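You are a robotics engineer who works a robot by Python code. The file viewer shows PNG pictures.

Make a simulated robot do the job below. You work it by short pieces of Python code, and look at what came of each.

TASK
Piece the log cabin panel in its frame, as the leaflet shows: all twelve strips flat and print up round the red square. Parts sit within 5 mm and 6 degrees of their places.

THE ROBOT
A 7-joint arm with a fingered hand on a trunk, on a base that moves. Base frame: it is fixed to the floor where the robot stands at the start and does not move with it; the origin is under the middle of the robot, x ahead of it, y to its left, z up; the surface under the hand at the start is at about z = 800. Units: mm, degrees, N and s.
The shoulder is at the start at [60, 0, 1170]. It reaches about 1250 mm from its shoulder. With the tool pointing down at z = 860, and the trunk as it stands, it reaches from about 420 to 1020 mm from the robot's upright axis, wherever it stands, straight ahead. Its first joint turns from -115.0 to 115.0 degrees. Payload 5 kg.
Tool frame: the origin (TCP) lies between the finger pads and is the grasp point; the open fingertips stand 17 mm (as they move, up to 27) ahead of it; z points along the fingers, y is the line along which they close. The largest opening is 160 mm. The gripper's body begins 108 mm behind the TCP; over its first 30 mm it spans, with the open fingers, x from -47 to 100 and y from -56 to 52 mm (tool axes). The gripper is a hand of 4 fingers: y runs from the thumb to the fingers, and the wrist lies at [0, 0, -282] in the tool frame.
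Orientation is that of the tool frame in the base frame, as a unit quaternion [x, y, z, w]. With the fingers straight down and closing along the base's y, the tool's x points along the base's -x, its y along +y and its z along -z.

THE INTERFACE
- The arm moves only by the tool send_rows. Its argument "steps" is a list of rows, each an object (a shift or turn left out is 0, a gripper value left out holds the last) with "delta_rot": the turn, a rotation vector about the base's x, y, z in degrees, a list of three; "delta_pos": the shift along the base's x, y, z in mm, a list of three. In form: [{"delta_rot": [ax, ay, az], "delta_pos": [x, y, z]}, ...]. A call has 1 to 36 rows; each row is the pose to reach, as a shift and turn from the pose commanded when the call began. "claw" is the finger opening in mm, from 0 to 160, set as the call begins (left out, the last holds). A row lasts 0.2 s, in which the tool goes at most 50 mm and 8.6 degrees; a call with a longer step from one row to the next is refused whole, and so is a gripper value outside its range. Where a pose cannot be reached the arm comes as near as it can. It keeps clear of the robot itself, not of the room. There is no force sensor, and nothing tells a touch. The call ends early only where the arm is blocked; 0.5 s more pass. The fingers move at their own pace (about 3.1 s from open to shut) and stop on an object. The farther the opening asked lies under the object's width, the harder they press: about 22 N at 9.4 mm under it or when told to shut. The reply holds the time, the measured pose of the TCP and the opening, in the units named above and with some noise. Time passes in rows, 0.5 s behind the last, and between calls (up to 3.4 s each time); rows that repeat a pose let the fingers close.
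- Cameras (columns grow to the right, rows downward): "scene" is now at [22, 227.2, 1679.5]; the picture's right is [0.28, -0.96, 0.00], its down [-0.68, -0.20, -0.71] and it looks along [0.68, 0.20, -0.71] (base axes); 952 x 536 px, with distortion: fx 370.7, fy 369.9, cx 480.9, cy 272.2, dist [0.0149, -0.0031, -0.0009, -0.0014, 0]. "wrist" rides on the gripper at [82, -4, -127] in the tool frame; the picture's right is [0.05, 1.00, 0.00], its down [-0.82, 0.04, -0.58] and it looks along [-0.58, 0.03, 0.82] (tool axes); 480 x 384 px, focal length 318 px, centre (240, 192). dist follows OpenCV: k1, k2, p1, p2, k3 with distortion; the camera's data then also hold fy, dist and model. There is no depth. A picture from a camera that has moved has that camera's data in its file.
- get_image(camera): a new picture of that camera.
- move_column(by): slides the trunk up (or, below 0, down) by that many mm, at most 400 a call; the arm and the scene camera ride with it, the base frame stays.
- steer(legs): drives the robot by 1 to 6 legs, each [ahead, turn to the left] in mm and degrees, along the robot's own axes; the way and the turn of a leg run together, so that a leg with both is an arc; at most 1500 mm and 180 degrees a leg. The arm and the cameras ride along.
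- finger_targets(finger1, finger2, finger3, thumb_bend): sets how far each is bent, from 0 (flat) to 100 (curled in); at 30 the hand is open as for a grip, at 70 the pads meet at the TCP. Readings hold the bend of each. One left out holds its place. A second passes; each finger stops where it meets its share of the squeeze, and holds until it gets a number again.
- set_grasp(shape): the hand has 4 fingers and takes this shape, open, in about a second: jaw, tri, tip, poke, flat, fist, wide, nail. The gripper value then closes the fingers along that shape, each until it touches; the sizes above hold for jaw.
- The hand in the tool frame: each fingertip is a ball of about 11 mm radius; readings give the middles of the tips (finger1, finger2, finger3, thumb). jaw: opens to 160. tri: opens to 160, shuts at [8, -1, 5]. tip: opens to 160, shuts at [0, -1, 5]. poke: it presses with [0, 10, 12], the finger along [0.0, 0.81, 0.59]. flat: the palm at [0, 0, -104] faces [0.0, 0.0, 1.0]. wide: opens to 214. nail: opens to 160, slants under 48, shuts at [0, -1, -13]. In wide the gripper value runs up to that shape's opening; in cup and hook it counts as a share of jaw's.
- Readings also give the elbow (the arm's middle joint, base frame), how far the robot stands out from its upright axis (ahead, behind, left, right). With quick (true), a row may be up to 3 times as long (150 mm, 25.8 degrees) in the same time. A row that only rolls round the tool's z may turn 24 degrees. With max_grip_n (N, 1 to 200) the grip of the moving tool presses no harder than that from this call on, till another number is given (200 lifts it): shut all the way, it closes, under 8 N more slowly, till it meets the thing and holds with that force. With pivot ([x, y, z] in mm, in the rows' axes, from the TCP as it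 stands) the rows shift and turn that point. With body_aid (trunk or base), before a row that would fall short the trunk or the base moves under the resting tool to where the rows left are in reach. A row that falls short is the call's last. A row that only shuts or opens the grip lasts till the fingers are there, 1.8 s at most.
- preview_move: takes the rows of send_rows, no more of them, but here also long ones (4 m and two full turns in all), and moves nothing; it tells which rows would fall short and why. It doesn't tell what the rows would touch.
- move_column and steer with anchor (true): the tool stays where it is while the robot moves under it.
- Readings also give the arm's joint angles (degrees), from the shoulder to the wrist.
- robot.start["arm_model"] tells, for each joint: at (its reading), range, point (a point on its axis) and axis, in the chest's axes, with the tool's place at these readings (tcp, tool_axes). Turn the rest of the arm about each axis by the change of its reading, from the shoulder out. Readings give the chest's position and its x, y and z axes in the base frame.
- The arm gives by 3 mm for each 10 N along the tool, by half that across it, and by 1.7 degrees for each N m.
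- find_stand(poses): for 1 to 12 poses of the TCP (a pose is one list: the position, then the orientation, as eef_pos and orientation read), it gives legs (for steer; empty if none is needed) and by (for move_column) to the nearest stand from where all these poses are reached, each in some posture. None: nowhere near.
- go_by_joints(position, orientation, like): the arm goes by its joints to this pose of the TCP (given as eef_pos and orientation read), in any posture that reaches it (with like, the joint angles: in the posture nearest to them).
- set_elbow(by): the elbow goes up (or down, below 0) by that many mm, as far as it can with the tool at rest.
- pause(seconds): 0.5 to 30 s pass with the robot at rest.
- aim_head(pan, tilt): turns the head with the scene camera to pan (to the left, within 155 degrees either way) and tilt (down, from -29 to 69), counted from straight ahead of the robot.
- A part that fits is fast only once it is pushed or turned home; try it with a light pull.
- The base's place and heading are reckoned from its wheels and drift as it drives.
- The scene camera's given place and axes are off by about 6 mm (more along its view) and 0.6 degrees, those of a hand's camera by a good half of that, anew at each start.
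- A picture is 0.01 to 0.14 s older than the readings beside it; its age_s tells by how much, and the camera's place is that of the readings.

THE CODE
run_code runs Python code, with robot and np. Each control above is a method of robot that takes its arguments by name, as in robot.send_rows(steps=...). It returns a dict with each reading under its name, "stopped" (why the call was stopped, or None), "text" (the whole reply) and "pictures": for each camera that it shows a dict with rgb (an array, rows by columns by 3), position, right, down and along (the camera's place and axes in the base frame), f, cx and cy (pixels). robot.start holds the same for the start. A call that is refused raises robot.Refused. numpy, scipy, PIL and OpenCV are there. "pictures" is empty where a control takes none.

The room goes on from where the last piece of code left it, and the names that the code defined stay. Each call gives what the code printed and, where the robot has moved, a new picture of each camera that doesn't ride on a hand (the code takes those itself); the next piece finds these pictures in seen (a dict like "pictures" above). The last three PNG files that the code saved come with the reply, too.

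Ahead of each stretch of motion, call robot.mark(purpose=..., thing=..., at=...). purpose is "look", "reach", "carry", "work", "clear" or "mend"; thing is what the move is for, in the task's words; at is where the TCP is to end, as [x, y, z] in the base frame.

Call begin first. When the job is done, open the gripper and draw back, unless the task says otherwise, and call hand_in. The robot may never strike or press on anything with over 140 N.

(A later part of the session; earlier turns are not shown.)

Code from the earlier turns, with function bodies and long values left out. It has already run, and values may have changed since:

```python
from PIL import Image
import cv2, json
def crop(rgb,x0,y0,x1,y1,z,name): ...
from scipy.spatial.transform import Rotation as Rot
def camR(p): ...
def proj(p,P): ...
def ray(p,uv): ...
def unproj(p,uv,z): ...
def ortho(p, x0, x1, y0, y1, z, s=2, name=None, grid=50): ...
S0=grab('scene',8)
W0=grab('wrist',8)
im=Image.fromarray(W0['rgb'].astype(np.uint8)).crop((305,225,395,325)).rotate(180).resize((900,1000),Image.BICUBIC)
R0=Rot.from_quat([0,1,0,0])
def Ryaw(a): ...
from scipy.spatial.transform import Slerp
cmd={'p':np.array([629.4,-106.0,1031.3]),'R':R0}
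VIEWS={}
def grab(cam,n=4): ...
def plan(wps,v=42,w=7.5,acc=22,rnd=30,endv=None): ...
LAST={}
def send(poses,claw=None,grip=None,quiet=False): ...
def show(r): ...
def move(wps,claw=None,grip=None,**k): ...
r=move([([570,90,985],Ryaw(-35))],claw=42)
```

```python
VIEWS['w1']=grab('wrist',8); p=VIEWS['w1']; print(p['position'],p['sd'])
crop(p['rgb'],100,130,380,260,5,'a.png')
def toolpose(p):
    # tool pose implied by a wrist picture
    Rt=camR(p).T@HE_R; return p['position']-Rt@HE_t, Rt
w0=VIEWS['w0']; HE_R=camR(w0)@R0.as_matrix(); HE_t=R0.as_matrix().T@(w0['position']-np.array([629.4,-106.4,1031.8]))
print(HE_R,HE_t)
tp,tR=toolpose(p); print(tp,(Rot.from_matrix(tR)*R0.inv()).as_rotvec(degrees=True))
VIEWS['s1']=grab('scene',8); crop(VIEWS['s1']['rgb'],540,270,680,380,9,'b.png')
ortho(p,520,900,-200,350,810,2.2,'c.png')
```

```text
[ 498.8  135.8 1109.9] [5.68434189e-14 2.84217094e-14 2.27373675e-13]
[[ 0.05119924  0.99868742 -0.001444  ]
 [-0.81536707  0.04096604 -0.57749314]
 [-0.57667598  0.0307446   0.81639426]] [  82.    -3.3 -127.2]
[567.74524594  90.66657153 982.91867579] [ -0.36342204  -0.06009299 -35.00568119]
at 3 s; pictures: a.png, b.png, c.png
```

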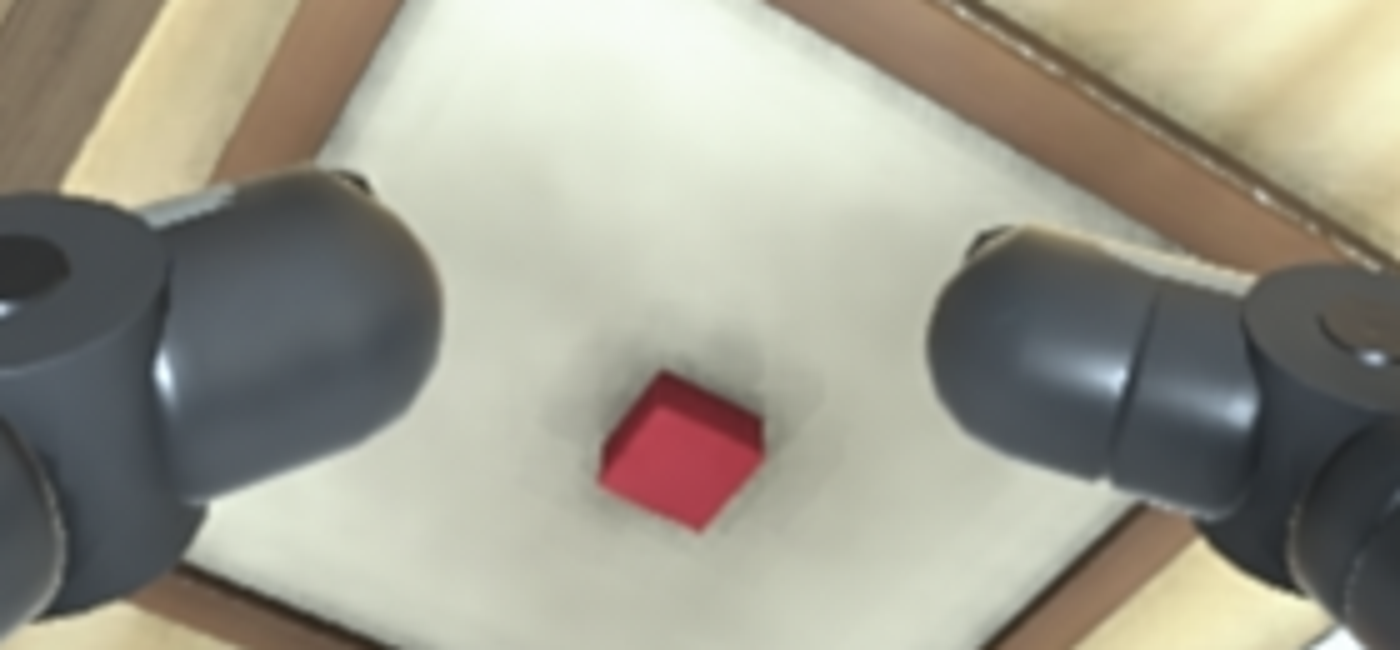

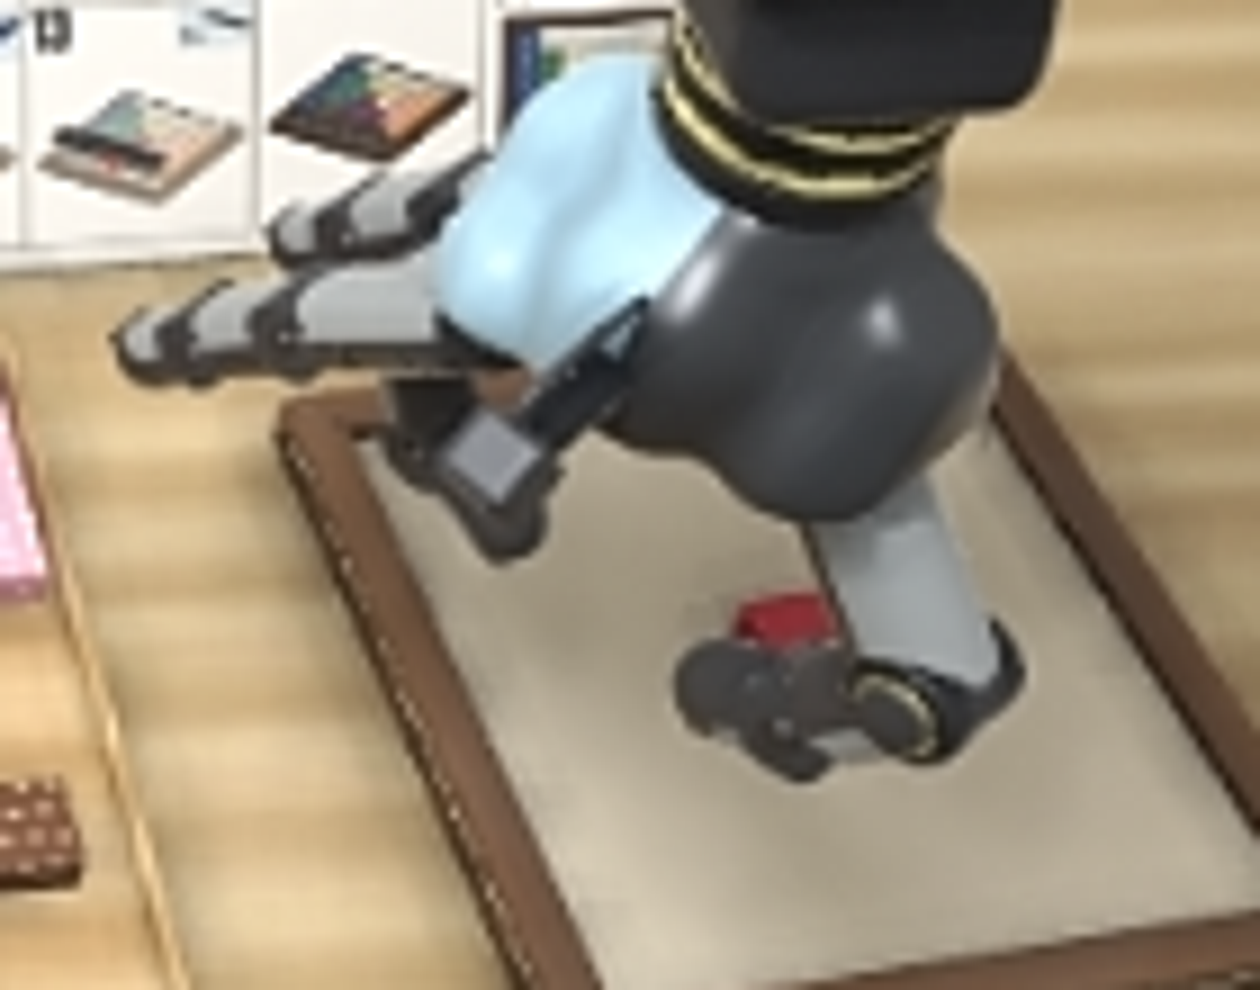

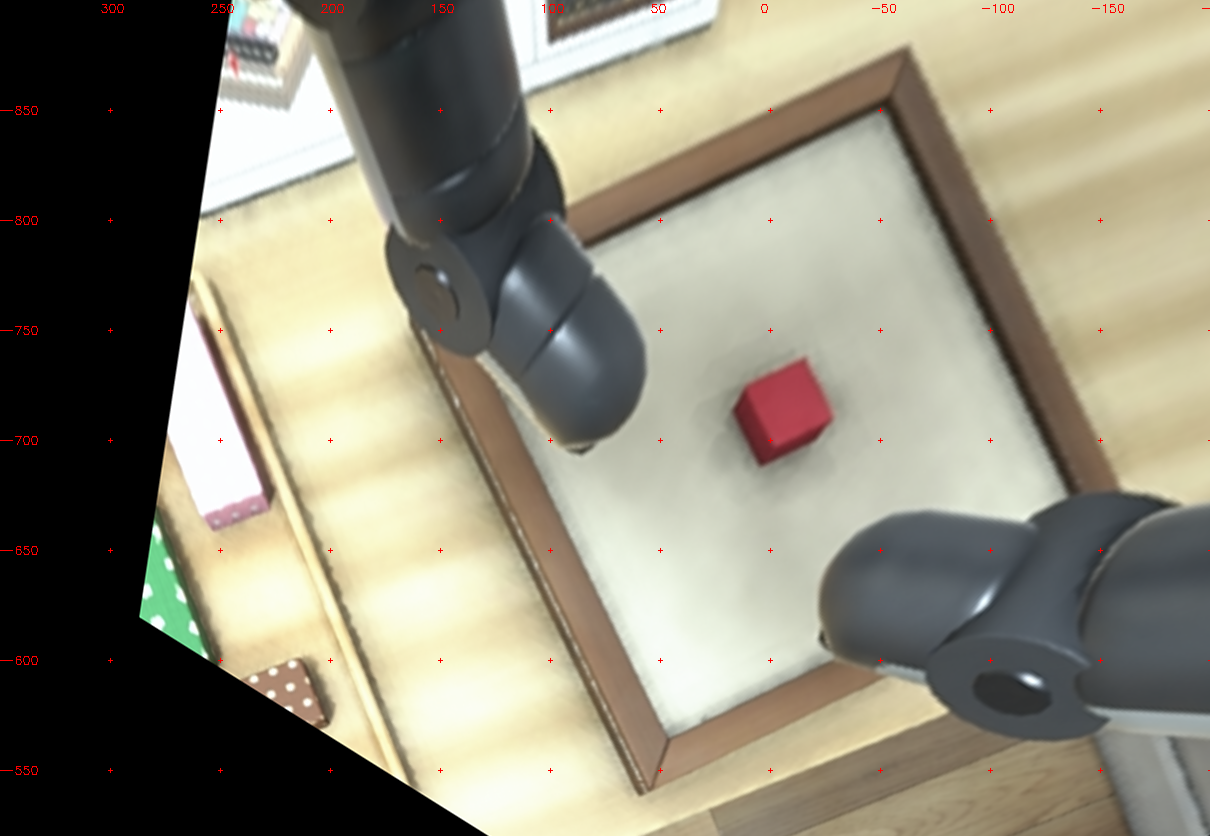

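```python
robot.mark(purpose='reach',thing='small white square',at=[492,226,820])
r=robot.set_grasp(shape='tip'); show(r)
r=move([([500,218,915],Ryaw(-70))],claw=42)
```

```text
t 4.3 pos [567.8, 90.7, 983.8] err [-2.2  0.7 -1.2] rot err [-0.22  0.07 -0.02] w 159.4 tips [[30.2, 124.1, -14.5], [0.2, 89.4, 6.8], [-30.0, 124.3, -14.6], [0.6, -89.6, 5.5]] J [5.8, 22.0, 18.7, 124.5, -12.3, 35.4, -33.3] chest [0.5, 0.5, 1169.9]
t 6.2 pos [500.8, 216.8, 914.8] err [ 0.8 -1.2 -0.2] rot err [-0.23 -0.12 -0.05] w 64.1 tips [[30.2, 124.1, -14.5], [0.0, 35.5, 5.6], [-30.0, 124.3, -14.6], [0.2, -51.7, 4.0]] J [-19.9, 26.7, 7.6, 129.2, -8.8, 24.6, 14.8] chest [0.6, 0.6, 1169.9]
at 6 s; pictures: scene
```

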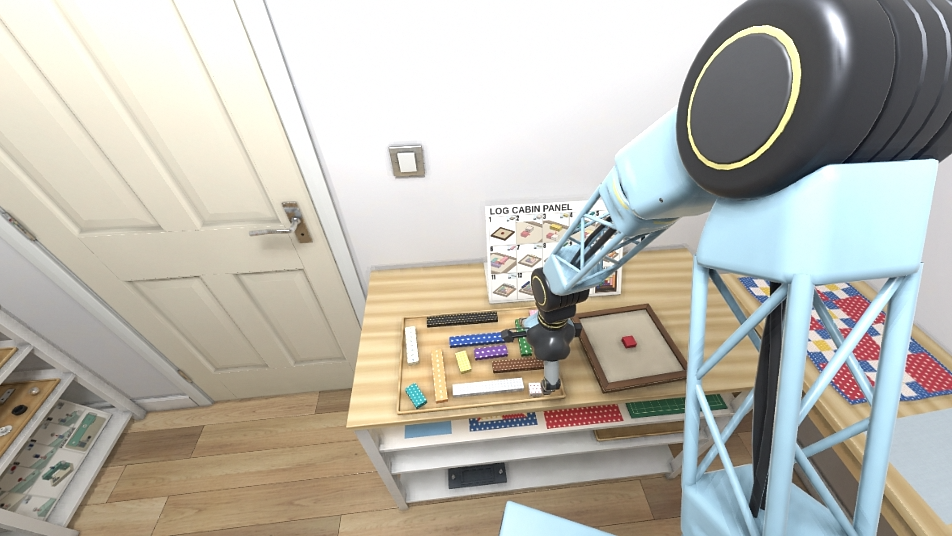

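```python
VIEWS['w2']=grab('wrist',8); p=VIEWS['w2']
crop(p['rgb'],0,0,480,384,3,'a.png')
tp,tR=toolpose(p); print(tp,(Rot.from_matrix(tR)*cmd['R'].inv()).as_rotvec(degrees=True))
VIEWS['s2']=grab('scene',8); crop(VIEWS['s2']['rgb'],460,280,640,420,7,'b.png')
```

```text
[498.8705391  217.16626268 913.85005695] [-0.18216394 -0.01473325 -0.006604  ]
at 7 s; pictures: a.png, b.png
```

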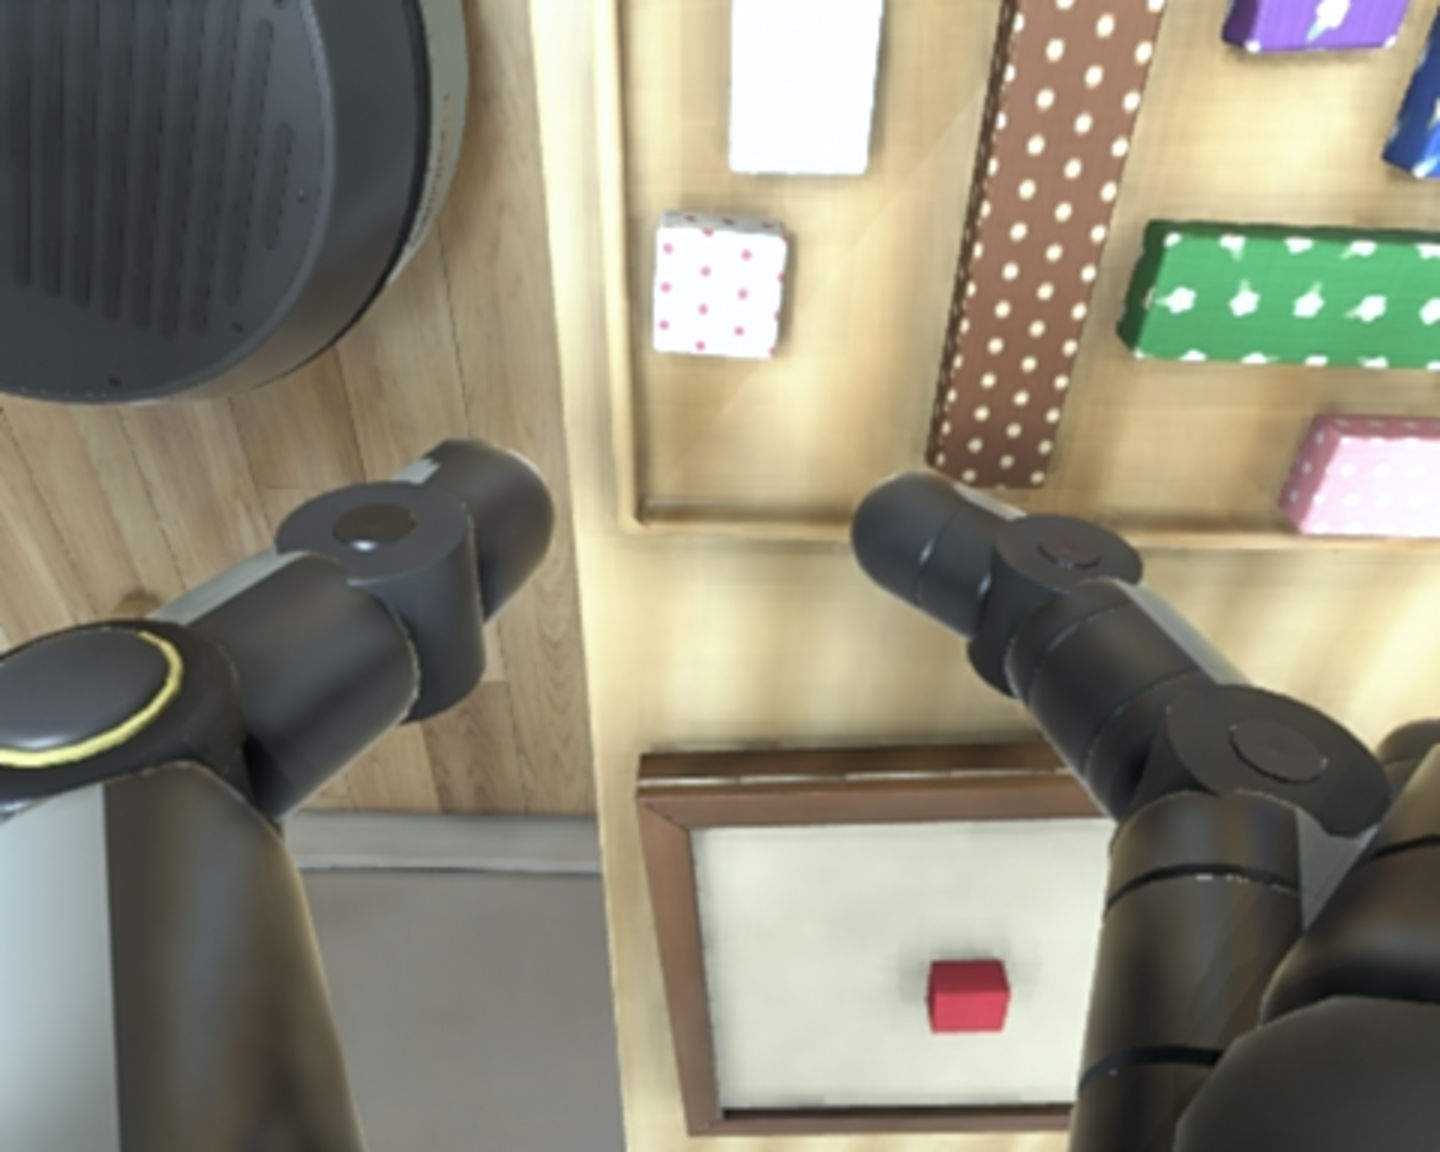

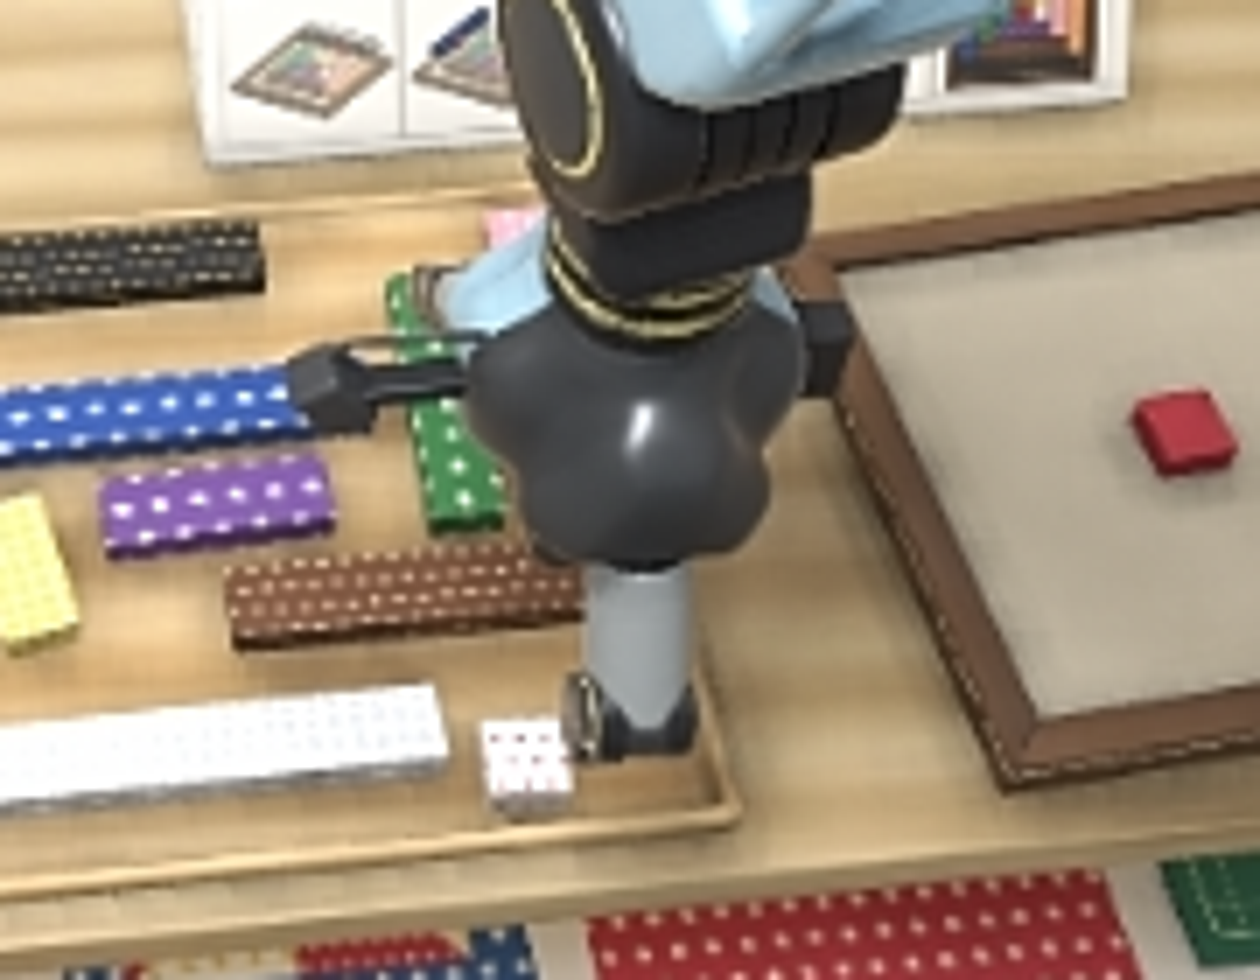

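```python
from scipy.optimize import least_squares
def adj(p,d,dv=None):
    """camera p corrected by mount error d (cam axes: t mm, r deg) and a per-view error dv (base axes)"""
    q=dict(p); M=camR(p)
    pos=p['position']+M.T@d[:3]; M=Rot.from_rotvec(d[3:],degrees=True).as_matrix()@M
    if dv is not None:
        pos=pos+dv[:3]; M=M@Rot.from_rotvec(dv[3:],degrees=True).as_matrix().T
    q['position']=pos; q['right'],q['down'],q['along']=M; return q
def loc(cx,cy,yaw,r,u,z):
    a=np.radians(yaw); r=np.asarray(r,float);u=np.asarray(u,float)
    return np.stack([cx+u*np.cos(a)+r*np.sin(a),cy+u*np.sin(a)-r*np.cos(a),z+0*r+0*u],-1)
names=['cx','cy','yaw','a','b','zf','zr','zt','rx','ry','h','ztop']
x0=[710,0,25.5,107,127,805,813,800,0,0,15,819]
def pt(m,kind,sr,su):
    c=(m['cx'],m['cy'],m['yaw'])
    if kind=='it': return loc(*c,sr*m['a'],su*m['a'],m['zr'])
    if kind=='if': return loc(*c,sr*m['a'],su*m['a'],m['zf'])
    if kind=='ot': return loc(*c,sr*m['b'],su*m['b'],m['zr'])
    if kind=='ob': return loc(*c,sr*m['b'],su*m['b'],m['zt'])
    if kind=='rt': return loc(*c,m['rx']+sr*m['h'],m['ry']+su*m['h'],m['ztop'])
    if kind=='rb': return loc(*c,m['rx']+sr*m['h'],m['ry']+su*m['h'],m['zf'])
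obs=[]
def add(v,ox,oy,z,L):
    for k,sr,su,x,y in L: obs.append((v,k,sr,su,np.array([ox+x/z-.5,oy+y/z-.5])))
add('w0',170,0,4,[('it',1,-1,150,350),('it',1,1,415,903),('ot',1,-1,62,318),('ot',1,1,393,948),('rt',1,-1,582,537),('rt',-1,-1,685,503),('rt',-1,1,709,583),('rt',1,1,615,617),('rb',1,-1,581,516),('rb',-1,-1,677,483)])
add('w1',0,0,2.5,[('it',-1,-1,497,247),('ot',-1,-1,478,180),('ob',-1,-1,485,168),('it',1,1,653,737),('ot',1,1,658,762),('if',1,1,650,728)])
add('w1',100,130,5,[('rt',-1,-1,660,410),('rt',-1,1,765,452),('rt',1,1,700,532),('rt',1,-1,598,484),('rb',-1,-1,665,370),('rb',-1,1,763,412)])
add('w2',0,0,3,[('it',-1,-1,690,828),('ot',-1,-1,637,793),('ob',-1,-1,640,755),('it',1,-1,722,1120),('if',1,-1,722,1108),('ot',1,-1,690,1133),('rt',-1,-1,927,992),('rt',-1,1,1010,990),('rt',1,1,1004,1031),('rt',1,-1,932,1032),('rb',-1,-1,931,962),('rb',-1,1,1004,961)])
add('s0',380,290,5,[('it',-1,-1,1140,467),('it',1,-1,1523,400),('it',-1,1,997,138),('it',1,1,1332,90),('ot',-1,1,957,123),('ot',1,1,1342,68),('ot',1,-1,1574,422),('ot',-1,-1,1122,498)])
vs=['w0','w1','w2']
def res(x):
    m=dict(zip(names,x[:12])); dw=x[12:18]; ds=x[18:24]; dv=x[24:].reshape(-1,6)
    cams={v:adj(VIEWS[v],dw,dv[i]) for i,v in enumerate(vs)}; cams['s0']=adj(S0,ds)
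    r=[(proj(cams[v],pt(m,k,sr,su))-uv)/0.5 for v,k,sr,su,uv in obs]
    return np.concatenate(r+[dw/[3,3,4,.35,.35,.35],ds/[5,5,8,.6,.6,.6],(dv/[.8,.8,.8,.1,.1,.1]).ravel()])
sol=least_squares(res,np.r_[x0,np.zeros(30)],loss='soft_l1')
sd=np.sqrt(np.diag(np.linalg.inv(sol.jac.T@sol.jac)))
for n,a,b in zip(names,sol.x,sd): print(n,round(a,2),round(b,2))
print(np.round(sol.x[12:].reshape(-1,6),2)); print(np.round(sd[12:24],2)); print(np.round(sol.fun[:2*len(obs)]*.5,1))
X0=sol.x.copy()
```

```text
cx 700.11 1.9
cy 0.5 2.15
yaw 26.06 0.34
a 105.05 0.73
b 121.95 0.85
zf 817.6 5.3
zr 821.15 5.28
zt 802.85 5.37
rx -0.2 0.57
ry -0.05 0.43
h 14.01 0.2
ztop 831.11 5.22
[[ 1.3  -2.96 -1.13  0.33  0.39  0.38]
 [ 1.8  -1.5  -3.6  -0.16  0.03 -0.06]
 [ 0.08  0.15 -0.17  0.01 -0.03 -0.02]
 [-0.55 -0.24  0.34 -0.04  0.01  0.01]
 [ 0.4   0.12 -0.21  0.02  0.01  0.02]]
[2.51 3.38 3.46 0.23 0.3  0.33 4.61 4.65 6.85 0.28 0.25 0.36]
[ 0.3  0.4  0.7  0.1  0.5 -0.3 -0.9  0.3  1.2 -0.1  0.4 -0.8 -0.2  0.4
 -0.7  0.3 -0.8  0.  -0.6 -0.7  0.2 -0.3 -0.4  0.4 -0.4 -0.2 -0.9  0.
  0.1 -0.2  0.2  1.6  0.2 -1.   0.   0.8  0.2 -0.2  0.3 -0.1 -0.4 -0.3
  0.2  1.3  0.  -0.5 -0.1  0.6  0.3  0.1 -0.  -1.1  0.   0.4 -0.3  0.3
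  3.6  0.4  0.   0.5 -0.8 -0.4  0.1 -0.3  0.3 -0.1 -0.6 -0.3  0.3 -0.9
  0.3  0.1 -0.5  0.2 -0.4  0.3  0.  -0.5  0.1 -0.3 -0.2  0.5  0.2  0.1]
at 7 s; pictures: none, as the robot has not moved
```

```python
from scipy.ndimage import map_coordinates, gaussian_filter1d
NU=dict(white=1,yellow=2,teal=2,purple=3,pink=3,cream=4,green=4,brown=5,orange=5,pale=6,blue=6,black=7,red=1)
PAR=dict(zip(['fx','fy','fyaw','a','b','zf','zr','zt'],X0[:8])); PAR.update(W=28.,H=13.5,pitch=29.,ztray=806.)
for i in range(6): PAR[f'dw{i}']=X0[12+i]; PAR[f'ds{i}']=X0[18+i]
def getd(P,n): return np.array([P.get(f'{n}{i}',0.) for i in range(6)])
def cam(v,P=None):
    P=P or PAR; p=VIEWS[v]
    return adj(p,getd(P,'ds' if v[0]=='s' else 'dw'),getd(P,v+'_'))
SG=np.array([[-1,-1],[1,-1],[1,1],[-1,1]],float)
def length(n,P=None):
    P=P or PAR; return P['W']+(NU[n]-1)*P['pitch']
def verts(o,P):
    if o=='frame':
        c=(P['fx'],P['fy'],P['fyaw'])
        return np.vstack([loc(*c,SG[:,0]*s,SG[:,1]*s,z) for s,z in((P['a'],P['zr']),(P['a'],P['zf']),(P['b'],P['zr']),(P['b'],P['zt']))])
    n,w=o.split('@'); z=P['ztray'] if w[0]=='t' else P['zf']
    return np.vstack([loc(P[o+'x'],P[o+'y'],P[o+'a'],SG[:,0]*P['W']/2,SG[:,1]*length(n,P)/2,zz) for zz in(z+P['H'],z)])
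def vis_edges(o,V,C):
    E=[]
    if o=='frame':
        c=V[:4].mean(0)
        for k in range(4):
            l=(k+1)%4; m=(V[k]+V[l])/2; nrm=m-c
            E.append((4+k,4+l,1.) if (C-m)@nrm<0 else (k,l,1.))
            m=(V[8+k]+V[8+l])/2
            E.append((12+k,12+l,.3) if (C-m)@nrm>0 else (8+k,8+l,.4))
        return E
    c=V[:4].mean(0); f=[]
    for k in range(4):
        l=(k+1)%4; m=(V[k]+V[l])/2; f.append((C-m)@(m-c)>0)
    for k in range(4):
        l=(k+1)%4
        E.append((4+k,4+l,.7) if f[k] else (k,l,1.))
        if f[k]!=f[l]: E.append((l,4+l,.7))
    return E
def hit_box(V,C,X):
    c=V.mean(0); ax=np.array([V[1]-V[0],V[3]-V[0],V[0]-V[4]]); h=np.linalg.norm(ax,axis=1); ax=ax/h[:,None]; h=h/2+1.2
    o=(C-c)@ax.T; d=(X-C)@ax.T
    with np.errstate(all='ignore'): t1=(-h-o)/d; t2=(h-o)/d
    lo=np.minimum(t1,t2).max(1); hi=np.maximum(t1,t2).min(1)
    return (lo<hi)&(lo<1.0)
def handmask(v):
    p=VIEWS[v]
    if 'mask' in p: return p['mask']
    im=p['rgb']
    if v[0]=='s': p['mask']=np.zeros(im.shape[:2],bool); return p['mask']
    mx=im.max(2); mn=im.min(2)
    m=((mx<135)&(mx-mn<26)).astype(np.uint8)
    m=cv2.morphologyEx(m,cv2.MORPH_OPEN,np.ones((5,5),np.uint8))
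    n,lab=cv2.connectedComponents(m); keep=set(lab[-40:,:40].ravel())|set(lab[-40:,-40:].ravel())|set(lab[250:,0])|set(lab[250:,-1]); keep.discard(0)
    m=np.isin(lab,list(keep)).astype(np.uint8)
    m=cv2.morphologyEx(m,cv2.MORPH_CLOSE,np.ones((11,11),np.uint8))
    p['mask']=cv2.dilate(m,cv2.getStructuringElement(cv2.MORPH_ELLIPSE,(13,13)))>0; return p['mask']
def measure(v,o,others,R=3.,P=None,V=None,c=None,edges=None):
    P=P or PAR; c=c or cam(v,P); im=VIEWS[v]['rgb']; mk=handmask(v); Hh,Ww=im.shape[:2]
    if V is None: V=verts(o,P)
    out=[]
    for i,j,wt in (edges or vis_edges(o,V,c['position'])):
        if min((V[[i,j]]-c['position'])@camR(c)[2])<20: continue
        ab=proj(c,V[[i,j]]); L=np.linalg.norm(ab[1]-ab[0])
        if L<7: continue
        n=int(np.clip(L/4,2,40)); mg=min(.3,3/L); t=np.linspace(mg,1-mg,n); X=V[i]+np.outer(t,V[j]-V[i]); uv=proj(c,X)
        tg=(ab[1]-ab[0])/L; nr=np.array([-tg[1],tg[0]])
        ok=(uv[:,0]>R+2)&(uv[:,0]<Ww-R-3)&(uv[:,1]>R+2)&(uv[:,1]<Hh-R-3)
        ok[ok]&=~mk[uv[ok,1].astype(int),uv[ok,0].astype(int)]
        for q in others:
            if isinstance(q,str):
                if q==o or q=='frame': continue
                q=verts(q,P)
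            ok&=~hit_box(q,c['position'],X)
        if not ok.any(): continue
        s=np.arange(-R-1.5,R+1.51,.25)
        G=uv[ok][:,None,None,:]+s[None,:,None,None]*nr+np.array([-1.5,-.5,.5,1.5])[None,None,:,None]*tg
        pr=np.stack([map_coordinates(im[...,k],[G[...,1],G[...,0]],order=1,mode='nearest').mean(2) for k in range(3)],-1)
        g=np.linalg.norm(gaussian_filter1d(pr,2.2,axis=1,order=1,mode='nearest'),axis=2)*4
        k=np.argmax(g*np.exp(-.5*(s/(R*1.1))**2)*(abs(s)<=R),1); ar=np.arange(len(k))
        for _ in range(4):
            k=np.clip(k,1,len(s)-2); k=k+np.where(g[ar,k+1]>g[ar,k],1,np.where(g[ar,k-1]>g[ar,k],-1,0))
        k=np.clip(k,1,len(s)-2); den=g[ar,k-1]-2*g[ar,k]+g[ar,k+1]
        off=s[k]+.25*np.clip(.5*(g[ar,k-1]-g[ar,k+1])/np.where(den<-1e-9,den,-1e9),-1,1)
        good=(g[ar,k]>7)&(abs(off)<=R)
        for tt,u,of,gg in zip(t[ok][good],uv[ok][good],off[good],g[ar,k][good]): out.append([i,j,tt,*(u+of*nr),*nr,wt*min(1,gg/25)*min(1,(12/n)**.5)])
    return np.array(out).reshape(-1,8)
def eres(c,V,m):
    X=V[m[:,0].astype(int)]*(1-m[:,2:3])+V[m[:,1].astype(int)]*m[:,2:3]
    return ((proj(c,X)-m[:,3:5])*m[:,5:7]).sum(1)
def rob(r,k=1.5): return np.sign(r)*k*np.sqrt(np.log1p((r/k)**2))
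PRI={}
for i,(a,b) in enumerate(zip([3,3,4,.35,.35,.35],[5,5,8,.6,.6,.6])): PRI[f'dw{i}']=(0,a); PRI[f'ds{i}']=(0,b)
EXTRA=[]
def fit(VO,free,Rs=(4,2.5,2),pv=True,others=None,verbose=True,vsd=(.8,.8,.8,.1,.1,.1)):
    free=list(free); pri={k:PRI[k] for k in free if k in PRI}
    if pv:
        for v in VO:
            if v[0]=='w':
                for i in range(6): k=f'{v}_{i}'; PAR.setdefault(k,0.); free.append(k); pri[k]=PRI.get(k,(0,vsd[i]))
    for k in free:
        if k not in pri: pri[k]=(PAR[k],15.)
    mu=np.array([pri[k][0] for k in free]); sg=np.array([pri[k][1] for k in free])
    for R in Rs:
        MS={(v,o):measure(v,o,(others or {}).get(v,VO[v]),R if v[0]=='w' else min(R,2)) for v in VO for o in VO[v]}
        MS={k:m for k,m in MS.items() if len(m)}
        def f(x):
            P=dict(PAR); P.update(zip(free,x)); cs={v:cam(v,P) for v in VO}; vv={o:verts(o,P) for o in {k[1] for k in MS}}
            r=[rob(eres(cs[v],vv[o],m)/(.6 if R<3 else 1.))*m[:,7] for (v,o),m in MS.items()]
            return np.concatenate(r+[(x-mu)/sg]+[e(P) for e in EXTRA if 'dw0' in free])
        s=least_squares(f,[PAR[k] for k in free],max_nfev=15,x_scale='jac'); PAR.update(zip(free,s.x))
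    sd=dict(zip(free,np.sqrt(np.diag(np.linalg.inv(s.jac.T@s.jac)))))
    if verbose: print(' '.join(f'{k}={PAR[k]:.2f}({sd[k]:.2f})' for k in free))
    return MS
def draw(v,objs,name,z=3,box=None,MS=None,extra=()):
    c=cam(v); im=VIEWS[v]['rgb']; x0,y0,x1,y1=box or (0,0,im.shape[1],im.shape[0])
    o_=cv2.resize(np.clip(im[y0:y1,x0:x1],0,255).astype(np.uint8),None,fx=z,fy=z,interpolation=cv2.INTER_CUBIC)
    T=lambda u:tuple(int(round(a*16)) for a in ((u+.5-[x0,y0])*z-.5))
    for o in list(objs)+list(extra):
        V=verts(o,PAR) if isinstance(o,str) else o; on=o if isinstance(o,str) else 'box'
        if ((V-c['position'])@camR(c)[2]).min()<20: continue
        uv=proj(c,V)
        for i,j,w in vis_edges(on,V,c['position'])+[(k,(k+1)%4,1) for k in range(4)]: cv2.line(o_,T(uv[i]),T(uv[j]),(255,0,255) if isinstance(o,str) else (0,255,255),1,cv2.LINE_AA,4)
        if MS and (v,on) in MS:
            for m in MS[v,on]: cv2.circle(o_,T(m[3:5]),24,(0,0,255),-1,cv2.LINE_AA,4)
    Image.fromarray(o_).save(name)
# first guesses from the scene map (top faces, two opposite short-edge middles)
ends=dict(white=((1040,642),(1053,700)),yellow=((573,568),(648,676)),teal=((378,853),(478,935)),purple=((658,548),(832,470)),pink=((937,126),(1010,305)),cream=((211,480),(332,708)),green=((866,228),(960,470)),brown=((783,598),(1087,483)),orange=((431,592),(576,880)),pale=((612,800),(972,660)),blue=((486,512),(846,362)),black=((294,404),(716,232)))
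cs=cam('s0')
for n,(A,B) in ends.items():
    Q=np.array([[800-(q[1])/2.2,700-q[0]/2.2,812] for q in(A,B)]); Q=unproj(cs,proj(S0,Q),PAR['ztray']+PAR['H'])
    d=Q[0]-Q[1]; o=n+'@t'; PAR[o+'x'],PAR[o+'y']=Q.mean(0)[:2]; PAR[o+'a']=np.degrees(np.arctan2(d[1],d[0])); print(n,Q.mean(0).round(1),round(PAR[o+'a'],1),np.linalg.norm(d).round(1))
PAR['red@fx'],PAR['red@fy'],PAR['red@fa']=PAR['fx'],PAR['fy'],PAR['fyaw']
TR=[n+'@t' for n in ends]
draw('w2',TR+['frame','red@f'],'a.png'); draw('s0',TR+['frame','red@f'],'b.png',5,(380,290,710,425))
```

```text
white [494.6 223.6 819.5] 12.6 27.0
yellow [517.2 421.3 819.5] 34.7 59.7
teal [393.8 504.  819.5] 50.6 58.7
purple [568.4 360.3 819.5] 114.1 86.4
pink [701.5 256.7 819.5] 22.1 87.8
cream [530.1 575.1 819.5] 27.9 117.3
green [640.9 284.1 819.5] 21.2 117.9
brown [553.9 274.1 819.5] 110.7 147.3
orange [465.5 469.8 819.5] 26.7 146.4
pale [468.  339.  819.5] 111.2 175.0
blue [601.1 396.1 819.5] 112.6 176.8
black [655.3 469.2 819.5] 112.1 206.7
at 7 s; pictures: a.png, b.png
```

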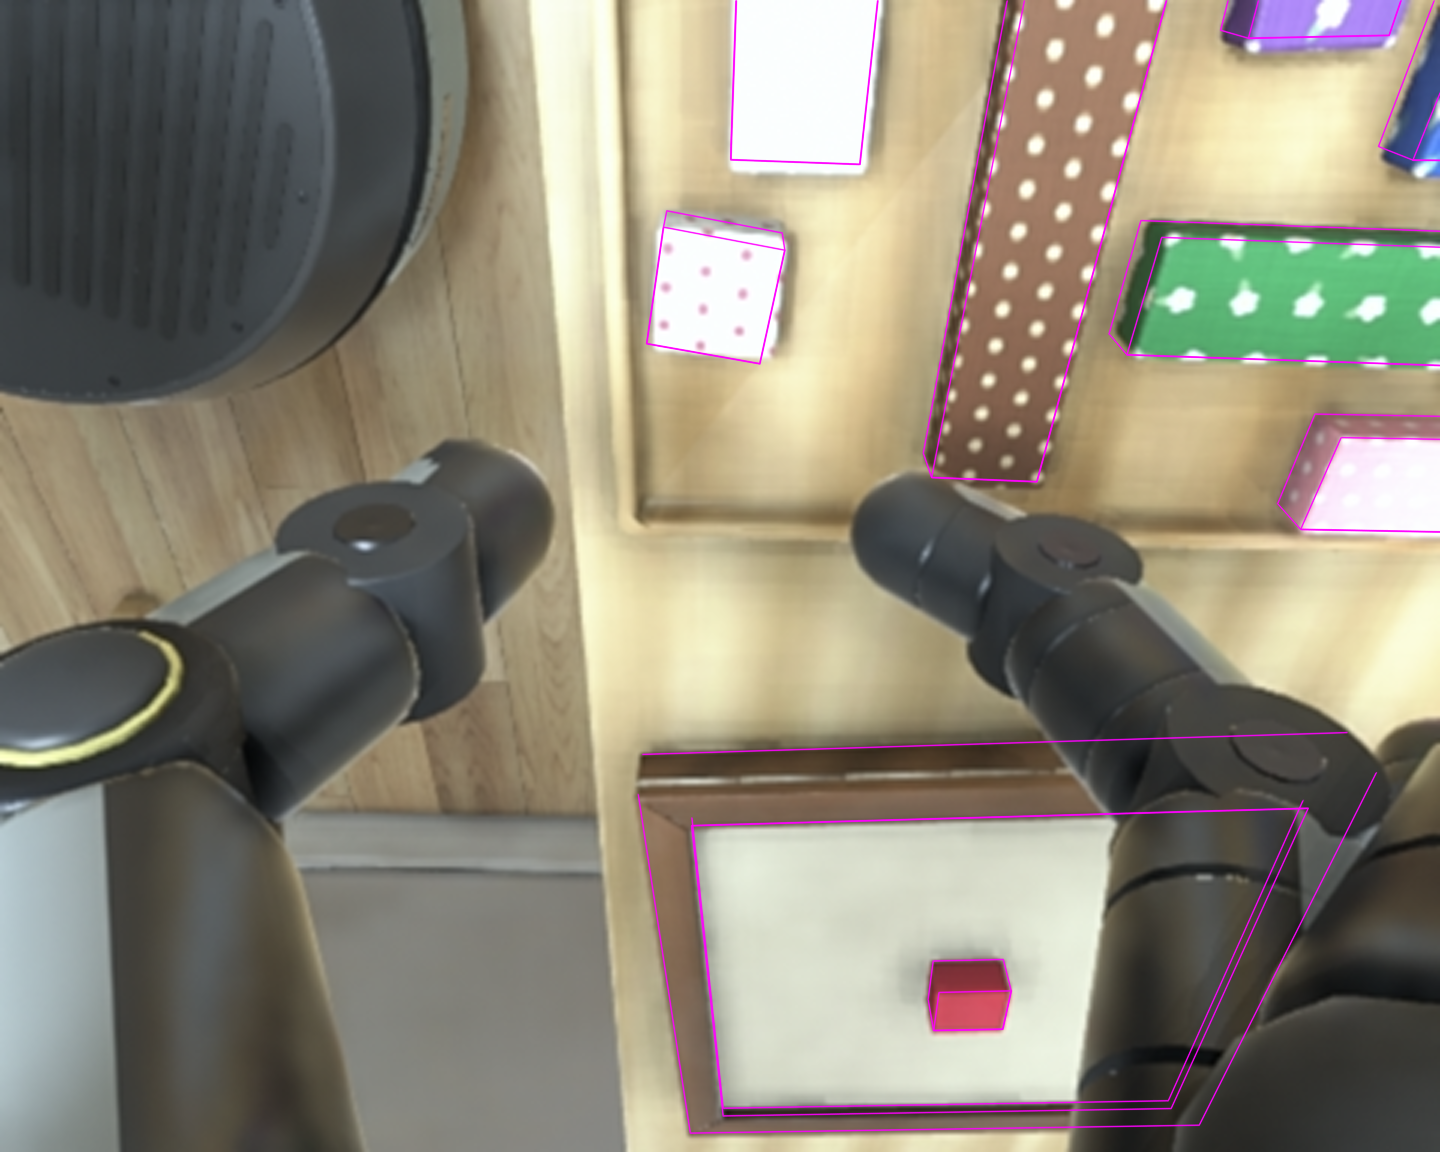

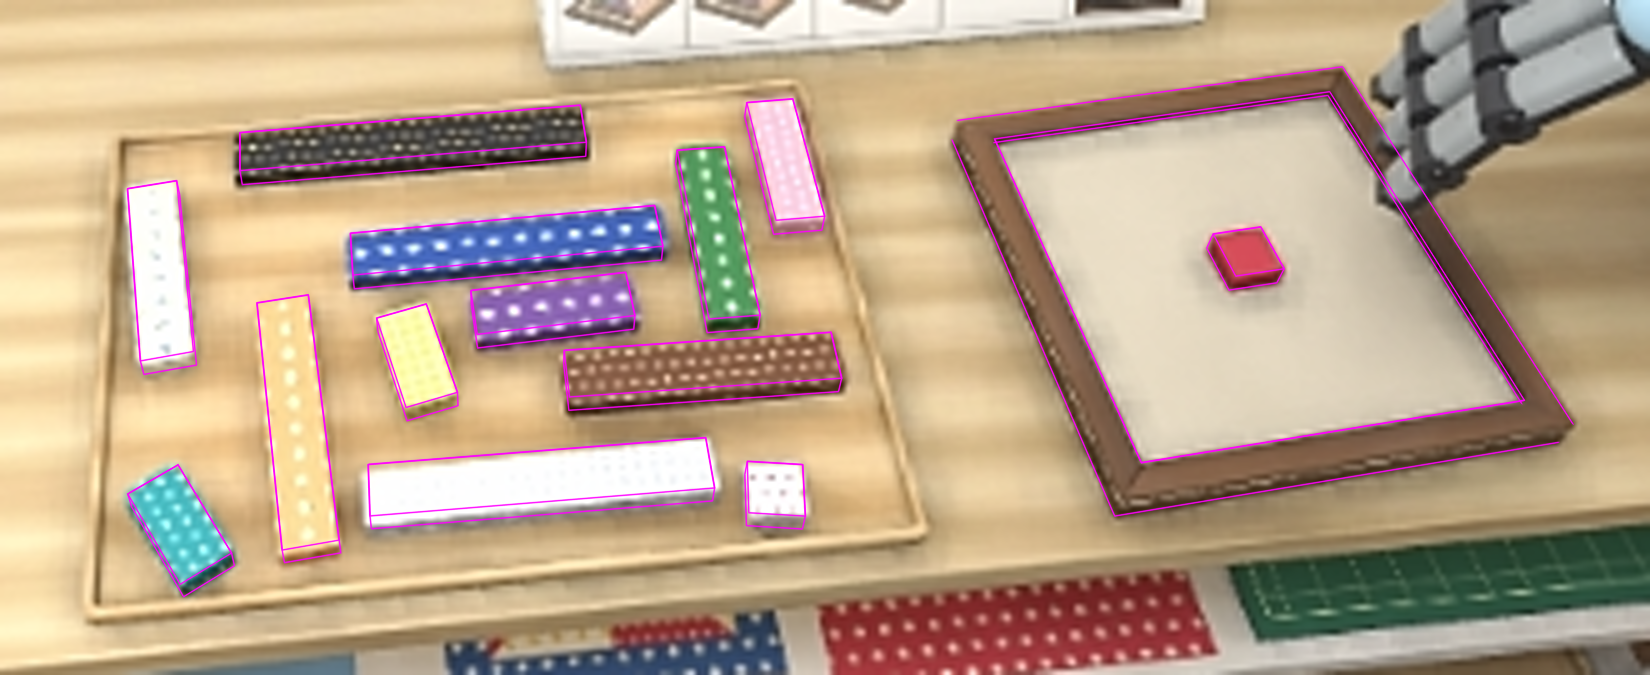

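```python
PAR['white@ta']=17
VO={'s0':TR+['frame','red@f'],'w0':['frame','red@f'],'w1':['frame','red@f','pink@t','green@t','brown@t'],'w2':['frame','red@f','white@t','pale@t','brown@t','green@t','pink@t','purple@t','blue@t']}
def ok(objs): return [o+k for o in objs for k in 'xya']
GL=['fx','fy','fyaw','a','b','zf','zr','zt','W','H','pitch','ztray']+[f'dw{i}' for i in range(6)]+[f'ds{i}' for i in range(6)]
PRI['zt']=(800,3)
MS=fit(VO,GL+ok(TR+['red@f']),Rs=(4,3,2,2))
def toolcam(P=None):
    P=P or PAR
    return adj(dict(position=HE_t,right=HE_R[0],down=HE_R[1],along=HE_R[2],f=317.9,cx=240.,cy=192.),getd(P,'dw'))
def ballpts(c,C,r,n=60):
    d=np.asarray(C)-c['position']; D=np.linalg.norm(d); d=d/D; e1=np.cross(d,[0,1,0.]); e1/=np.linalg.norm(e1); e2=np.cross(d,e1); t=np.linspace(0,2*np.pi,n)
    return proj(c,C-d*r*r/D+np.sqrt(r*r-r**4/D**2)*(np.outer(np.cos(t),e1)+np.outer(np.sin(t),e2)))
def drawtips(v,tips,name,z=4,box=(0,100,480,300)):
    x0,y0,x1,y1=box; im=VIEWS[v]['rgb']; o_=cv2.resize(np.clip(im[y0:y1,x0:x1],0,255).astype(np.uint8),None,fx=z,fy=z,interpolation=cv2.INTER_CUBIC)
    for C in tips:
        u=(ballpts(toolcam(),np.array(C,float),11)+.5-[x0,y0])*z-.5; cv2.polylines(o_,[np.round(u*16).astype(np.int32)],False,(0,255,0),1,cv2.LINE_AA,4)
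    Image.fromarray(o_).save(name)
draw('w2',VO['w2'],'a.png',MS=MS)
drawtips('w2',[[0,32,6],[0,-34,4]],'b.png',6,(110,120,370,250)); drawtips('w0',[[30,90.4,7],[0,90.5,7],[-30,90.4,7],[0,-92.5,4]],'c.png',3.5,(0,80,480,280))
```

```text
fx=699.72(1.36) fy=-0.65(1.34) fyaw=26.05(0.24) a=104.86(0.49) b=122.31(0.64) zf=816.60(2.34) zr=821.26(2.33) zt=801.26(2.32) W=28.69(0.22) H=14.21(0.35) pitch=30.05(0.21) ztray=805.03(2.40) dw0=-0.42(1.68) dw1=-2.67(1.71) dw2=1.04(2.24) dw3=0.21(0.12) dw4=0.22(0.16) dw5=0.33(0.20) ds0=1.80(3.71) ds1=-1.32(3.58) ds2=-4.74(5.20) ds3=-0.29(0.19) ds4=-0.04(0.20) ds5=-0.31(0.20) white@tx=495.20(1.61) white@ty=223.34(1.45) white@ta=18.42(0.68) yellow@tx=520.49(2.16) yellow@ty=422.23(2.05) yellow@ta=33.92(2.52) teal@tx=396.46(2.43) teal@ty=505.75(2.50) teal@ta=50.83(2.05) purple@tx=575.89(1.62) purple@ty=361.69(1.53) purple@ta=113.06(0.81) pink@tx=702.83(1.28) pink@ty=254.90(1.15) pink@ta=21.33(0.39) cream@tx=532.80(2.65) cream@ty=577.61(2.69) cream@ta=28.05(0.88) green@tx=643.55(1.34) green@ty=285.93(1.26) green@ta=22.79(0.51) brown@tx=553.29(1.46) brown@ty=273.53(1.41) brown@ta=111.64(0.34) orange@tx=473.35(2.49) orange@ty=474.79(2.25) orange@ta=26.34(0.60) pale@tx=467.52(1.82) pale@ty=338.39(1.71) pale@ta=111.84(0.42) blue@tx=602.83(1.66) blue@ty=395.66(1.63) blue@ta=112.46(0.53) black@tx=657.93(1.93) black@ty=469.83(2.12) black@ta=111.60(0.63) red@fx=699.48(1.34) red@fy=-0.10(1.35) red@fa=26.31(0.95) w0_0=0.10(0.74) w0_1=0.23(0.75) w0_2=-0.11(0.66) w0_3=-0.00(0.09) w0_4=0.12(0.09) w0_5=-0.02(0.09) w1_0=-0.46(0.60) w1_1=-0.38(0.62) w1_2=0.25(0.60) w1_3=-0.09(0.08) w1_4=0.02(0.08) w1_5=-0.02(0.08) w2_0=0.27(0.72) w2_1=0.17(0.72) w2_2=-0.29(0.63) w2_3=-0.08(0.08) w2_4=-0.09(0.09) w2_5=0.04(0.08)
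at 7 s; pictures: a.png, b.png, c.png
```

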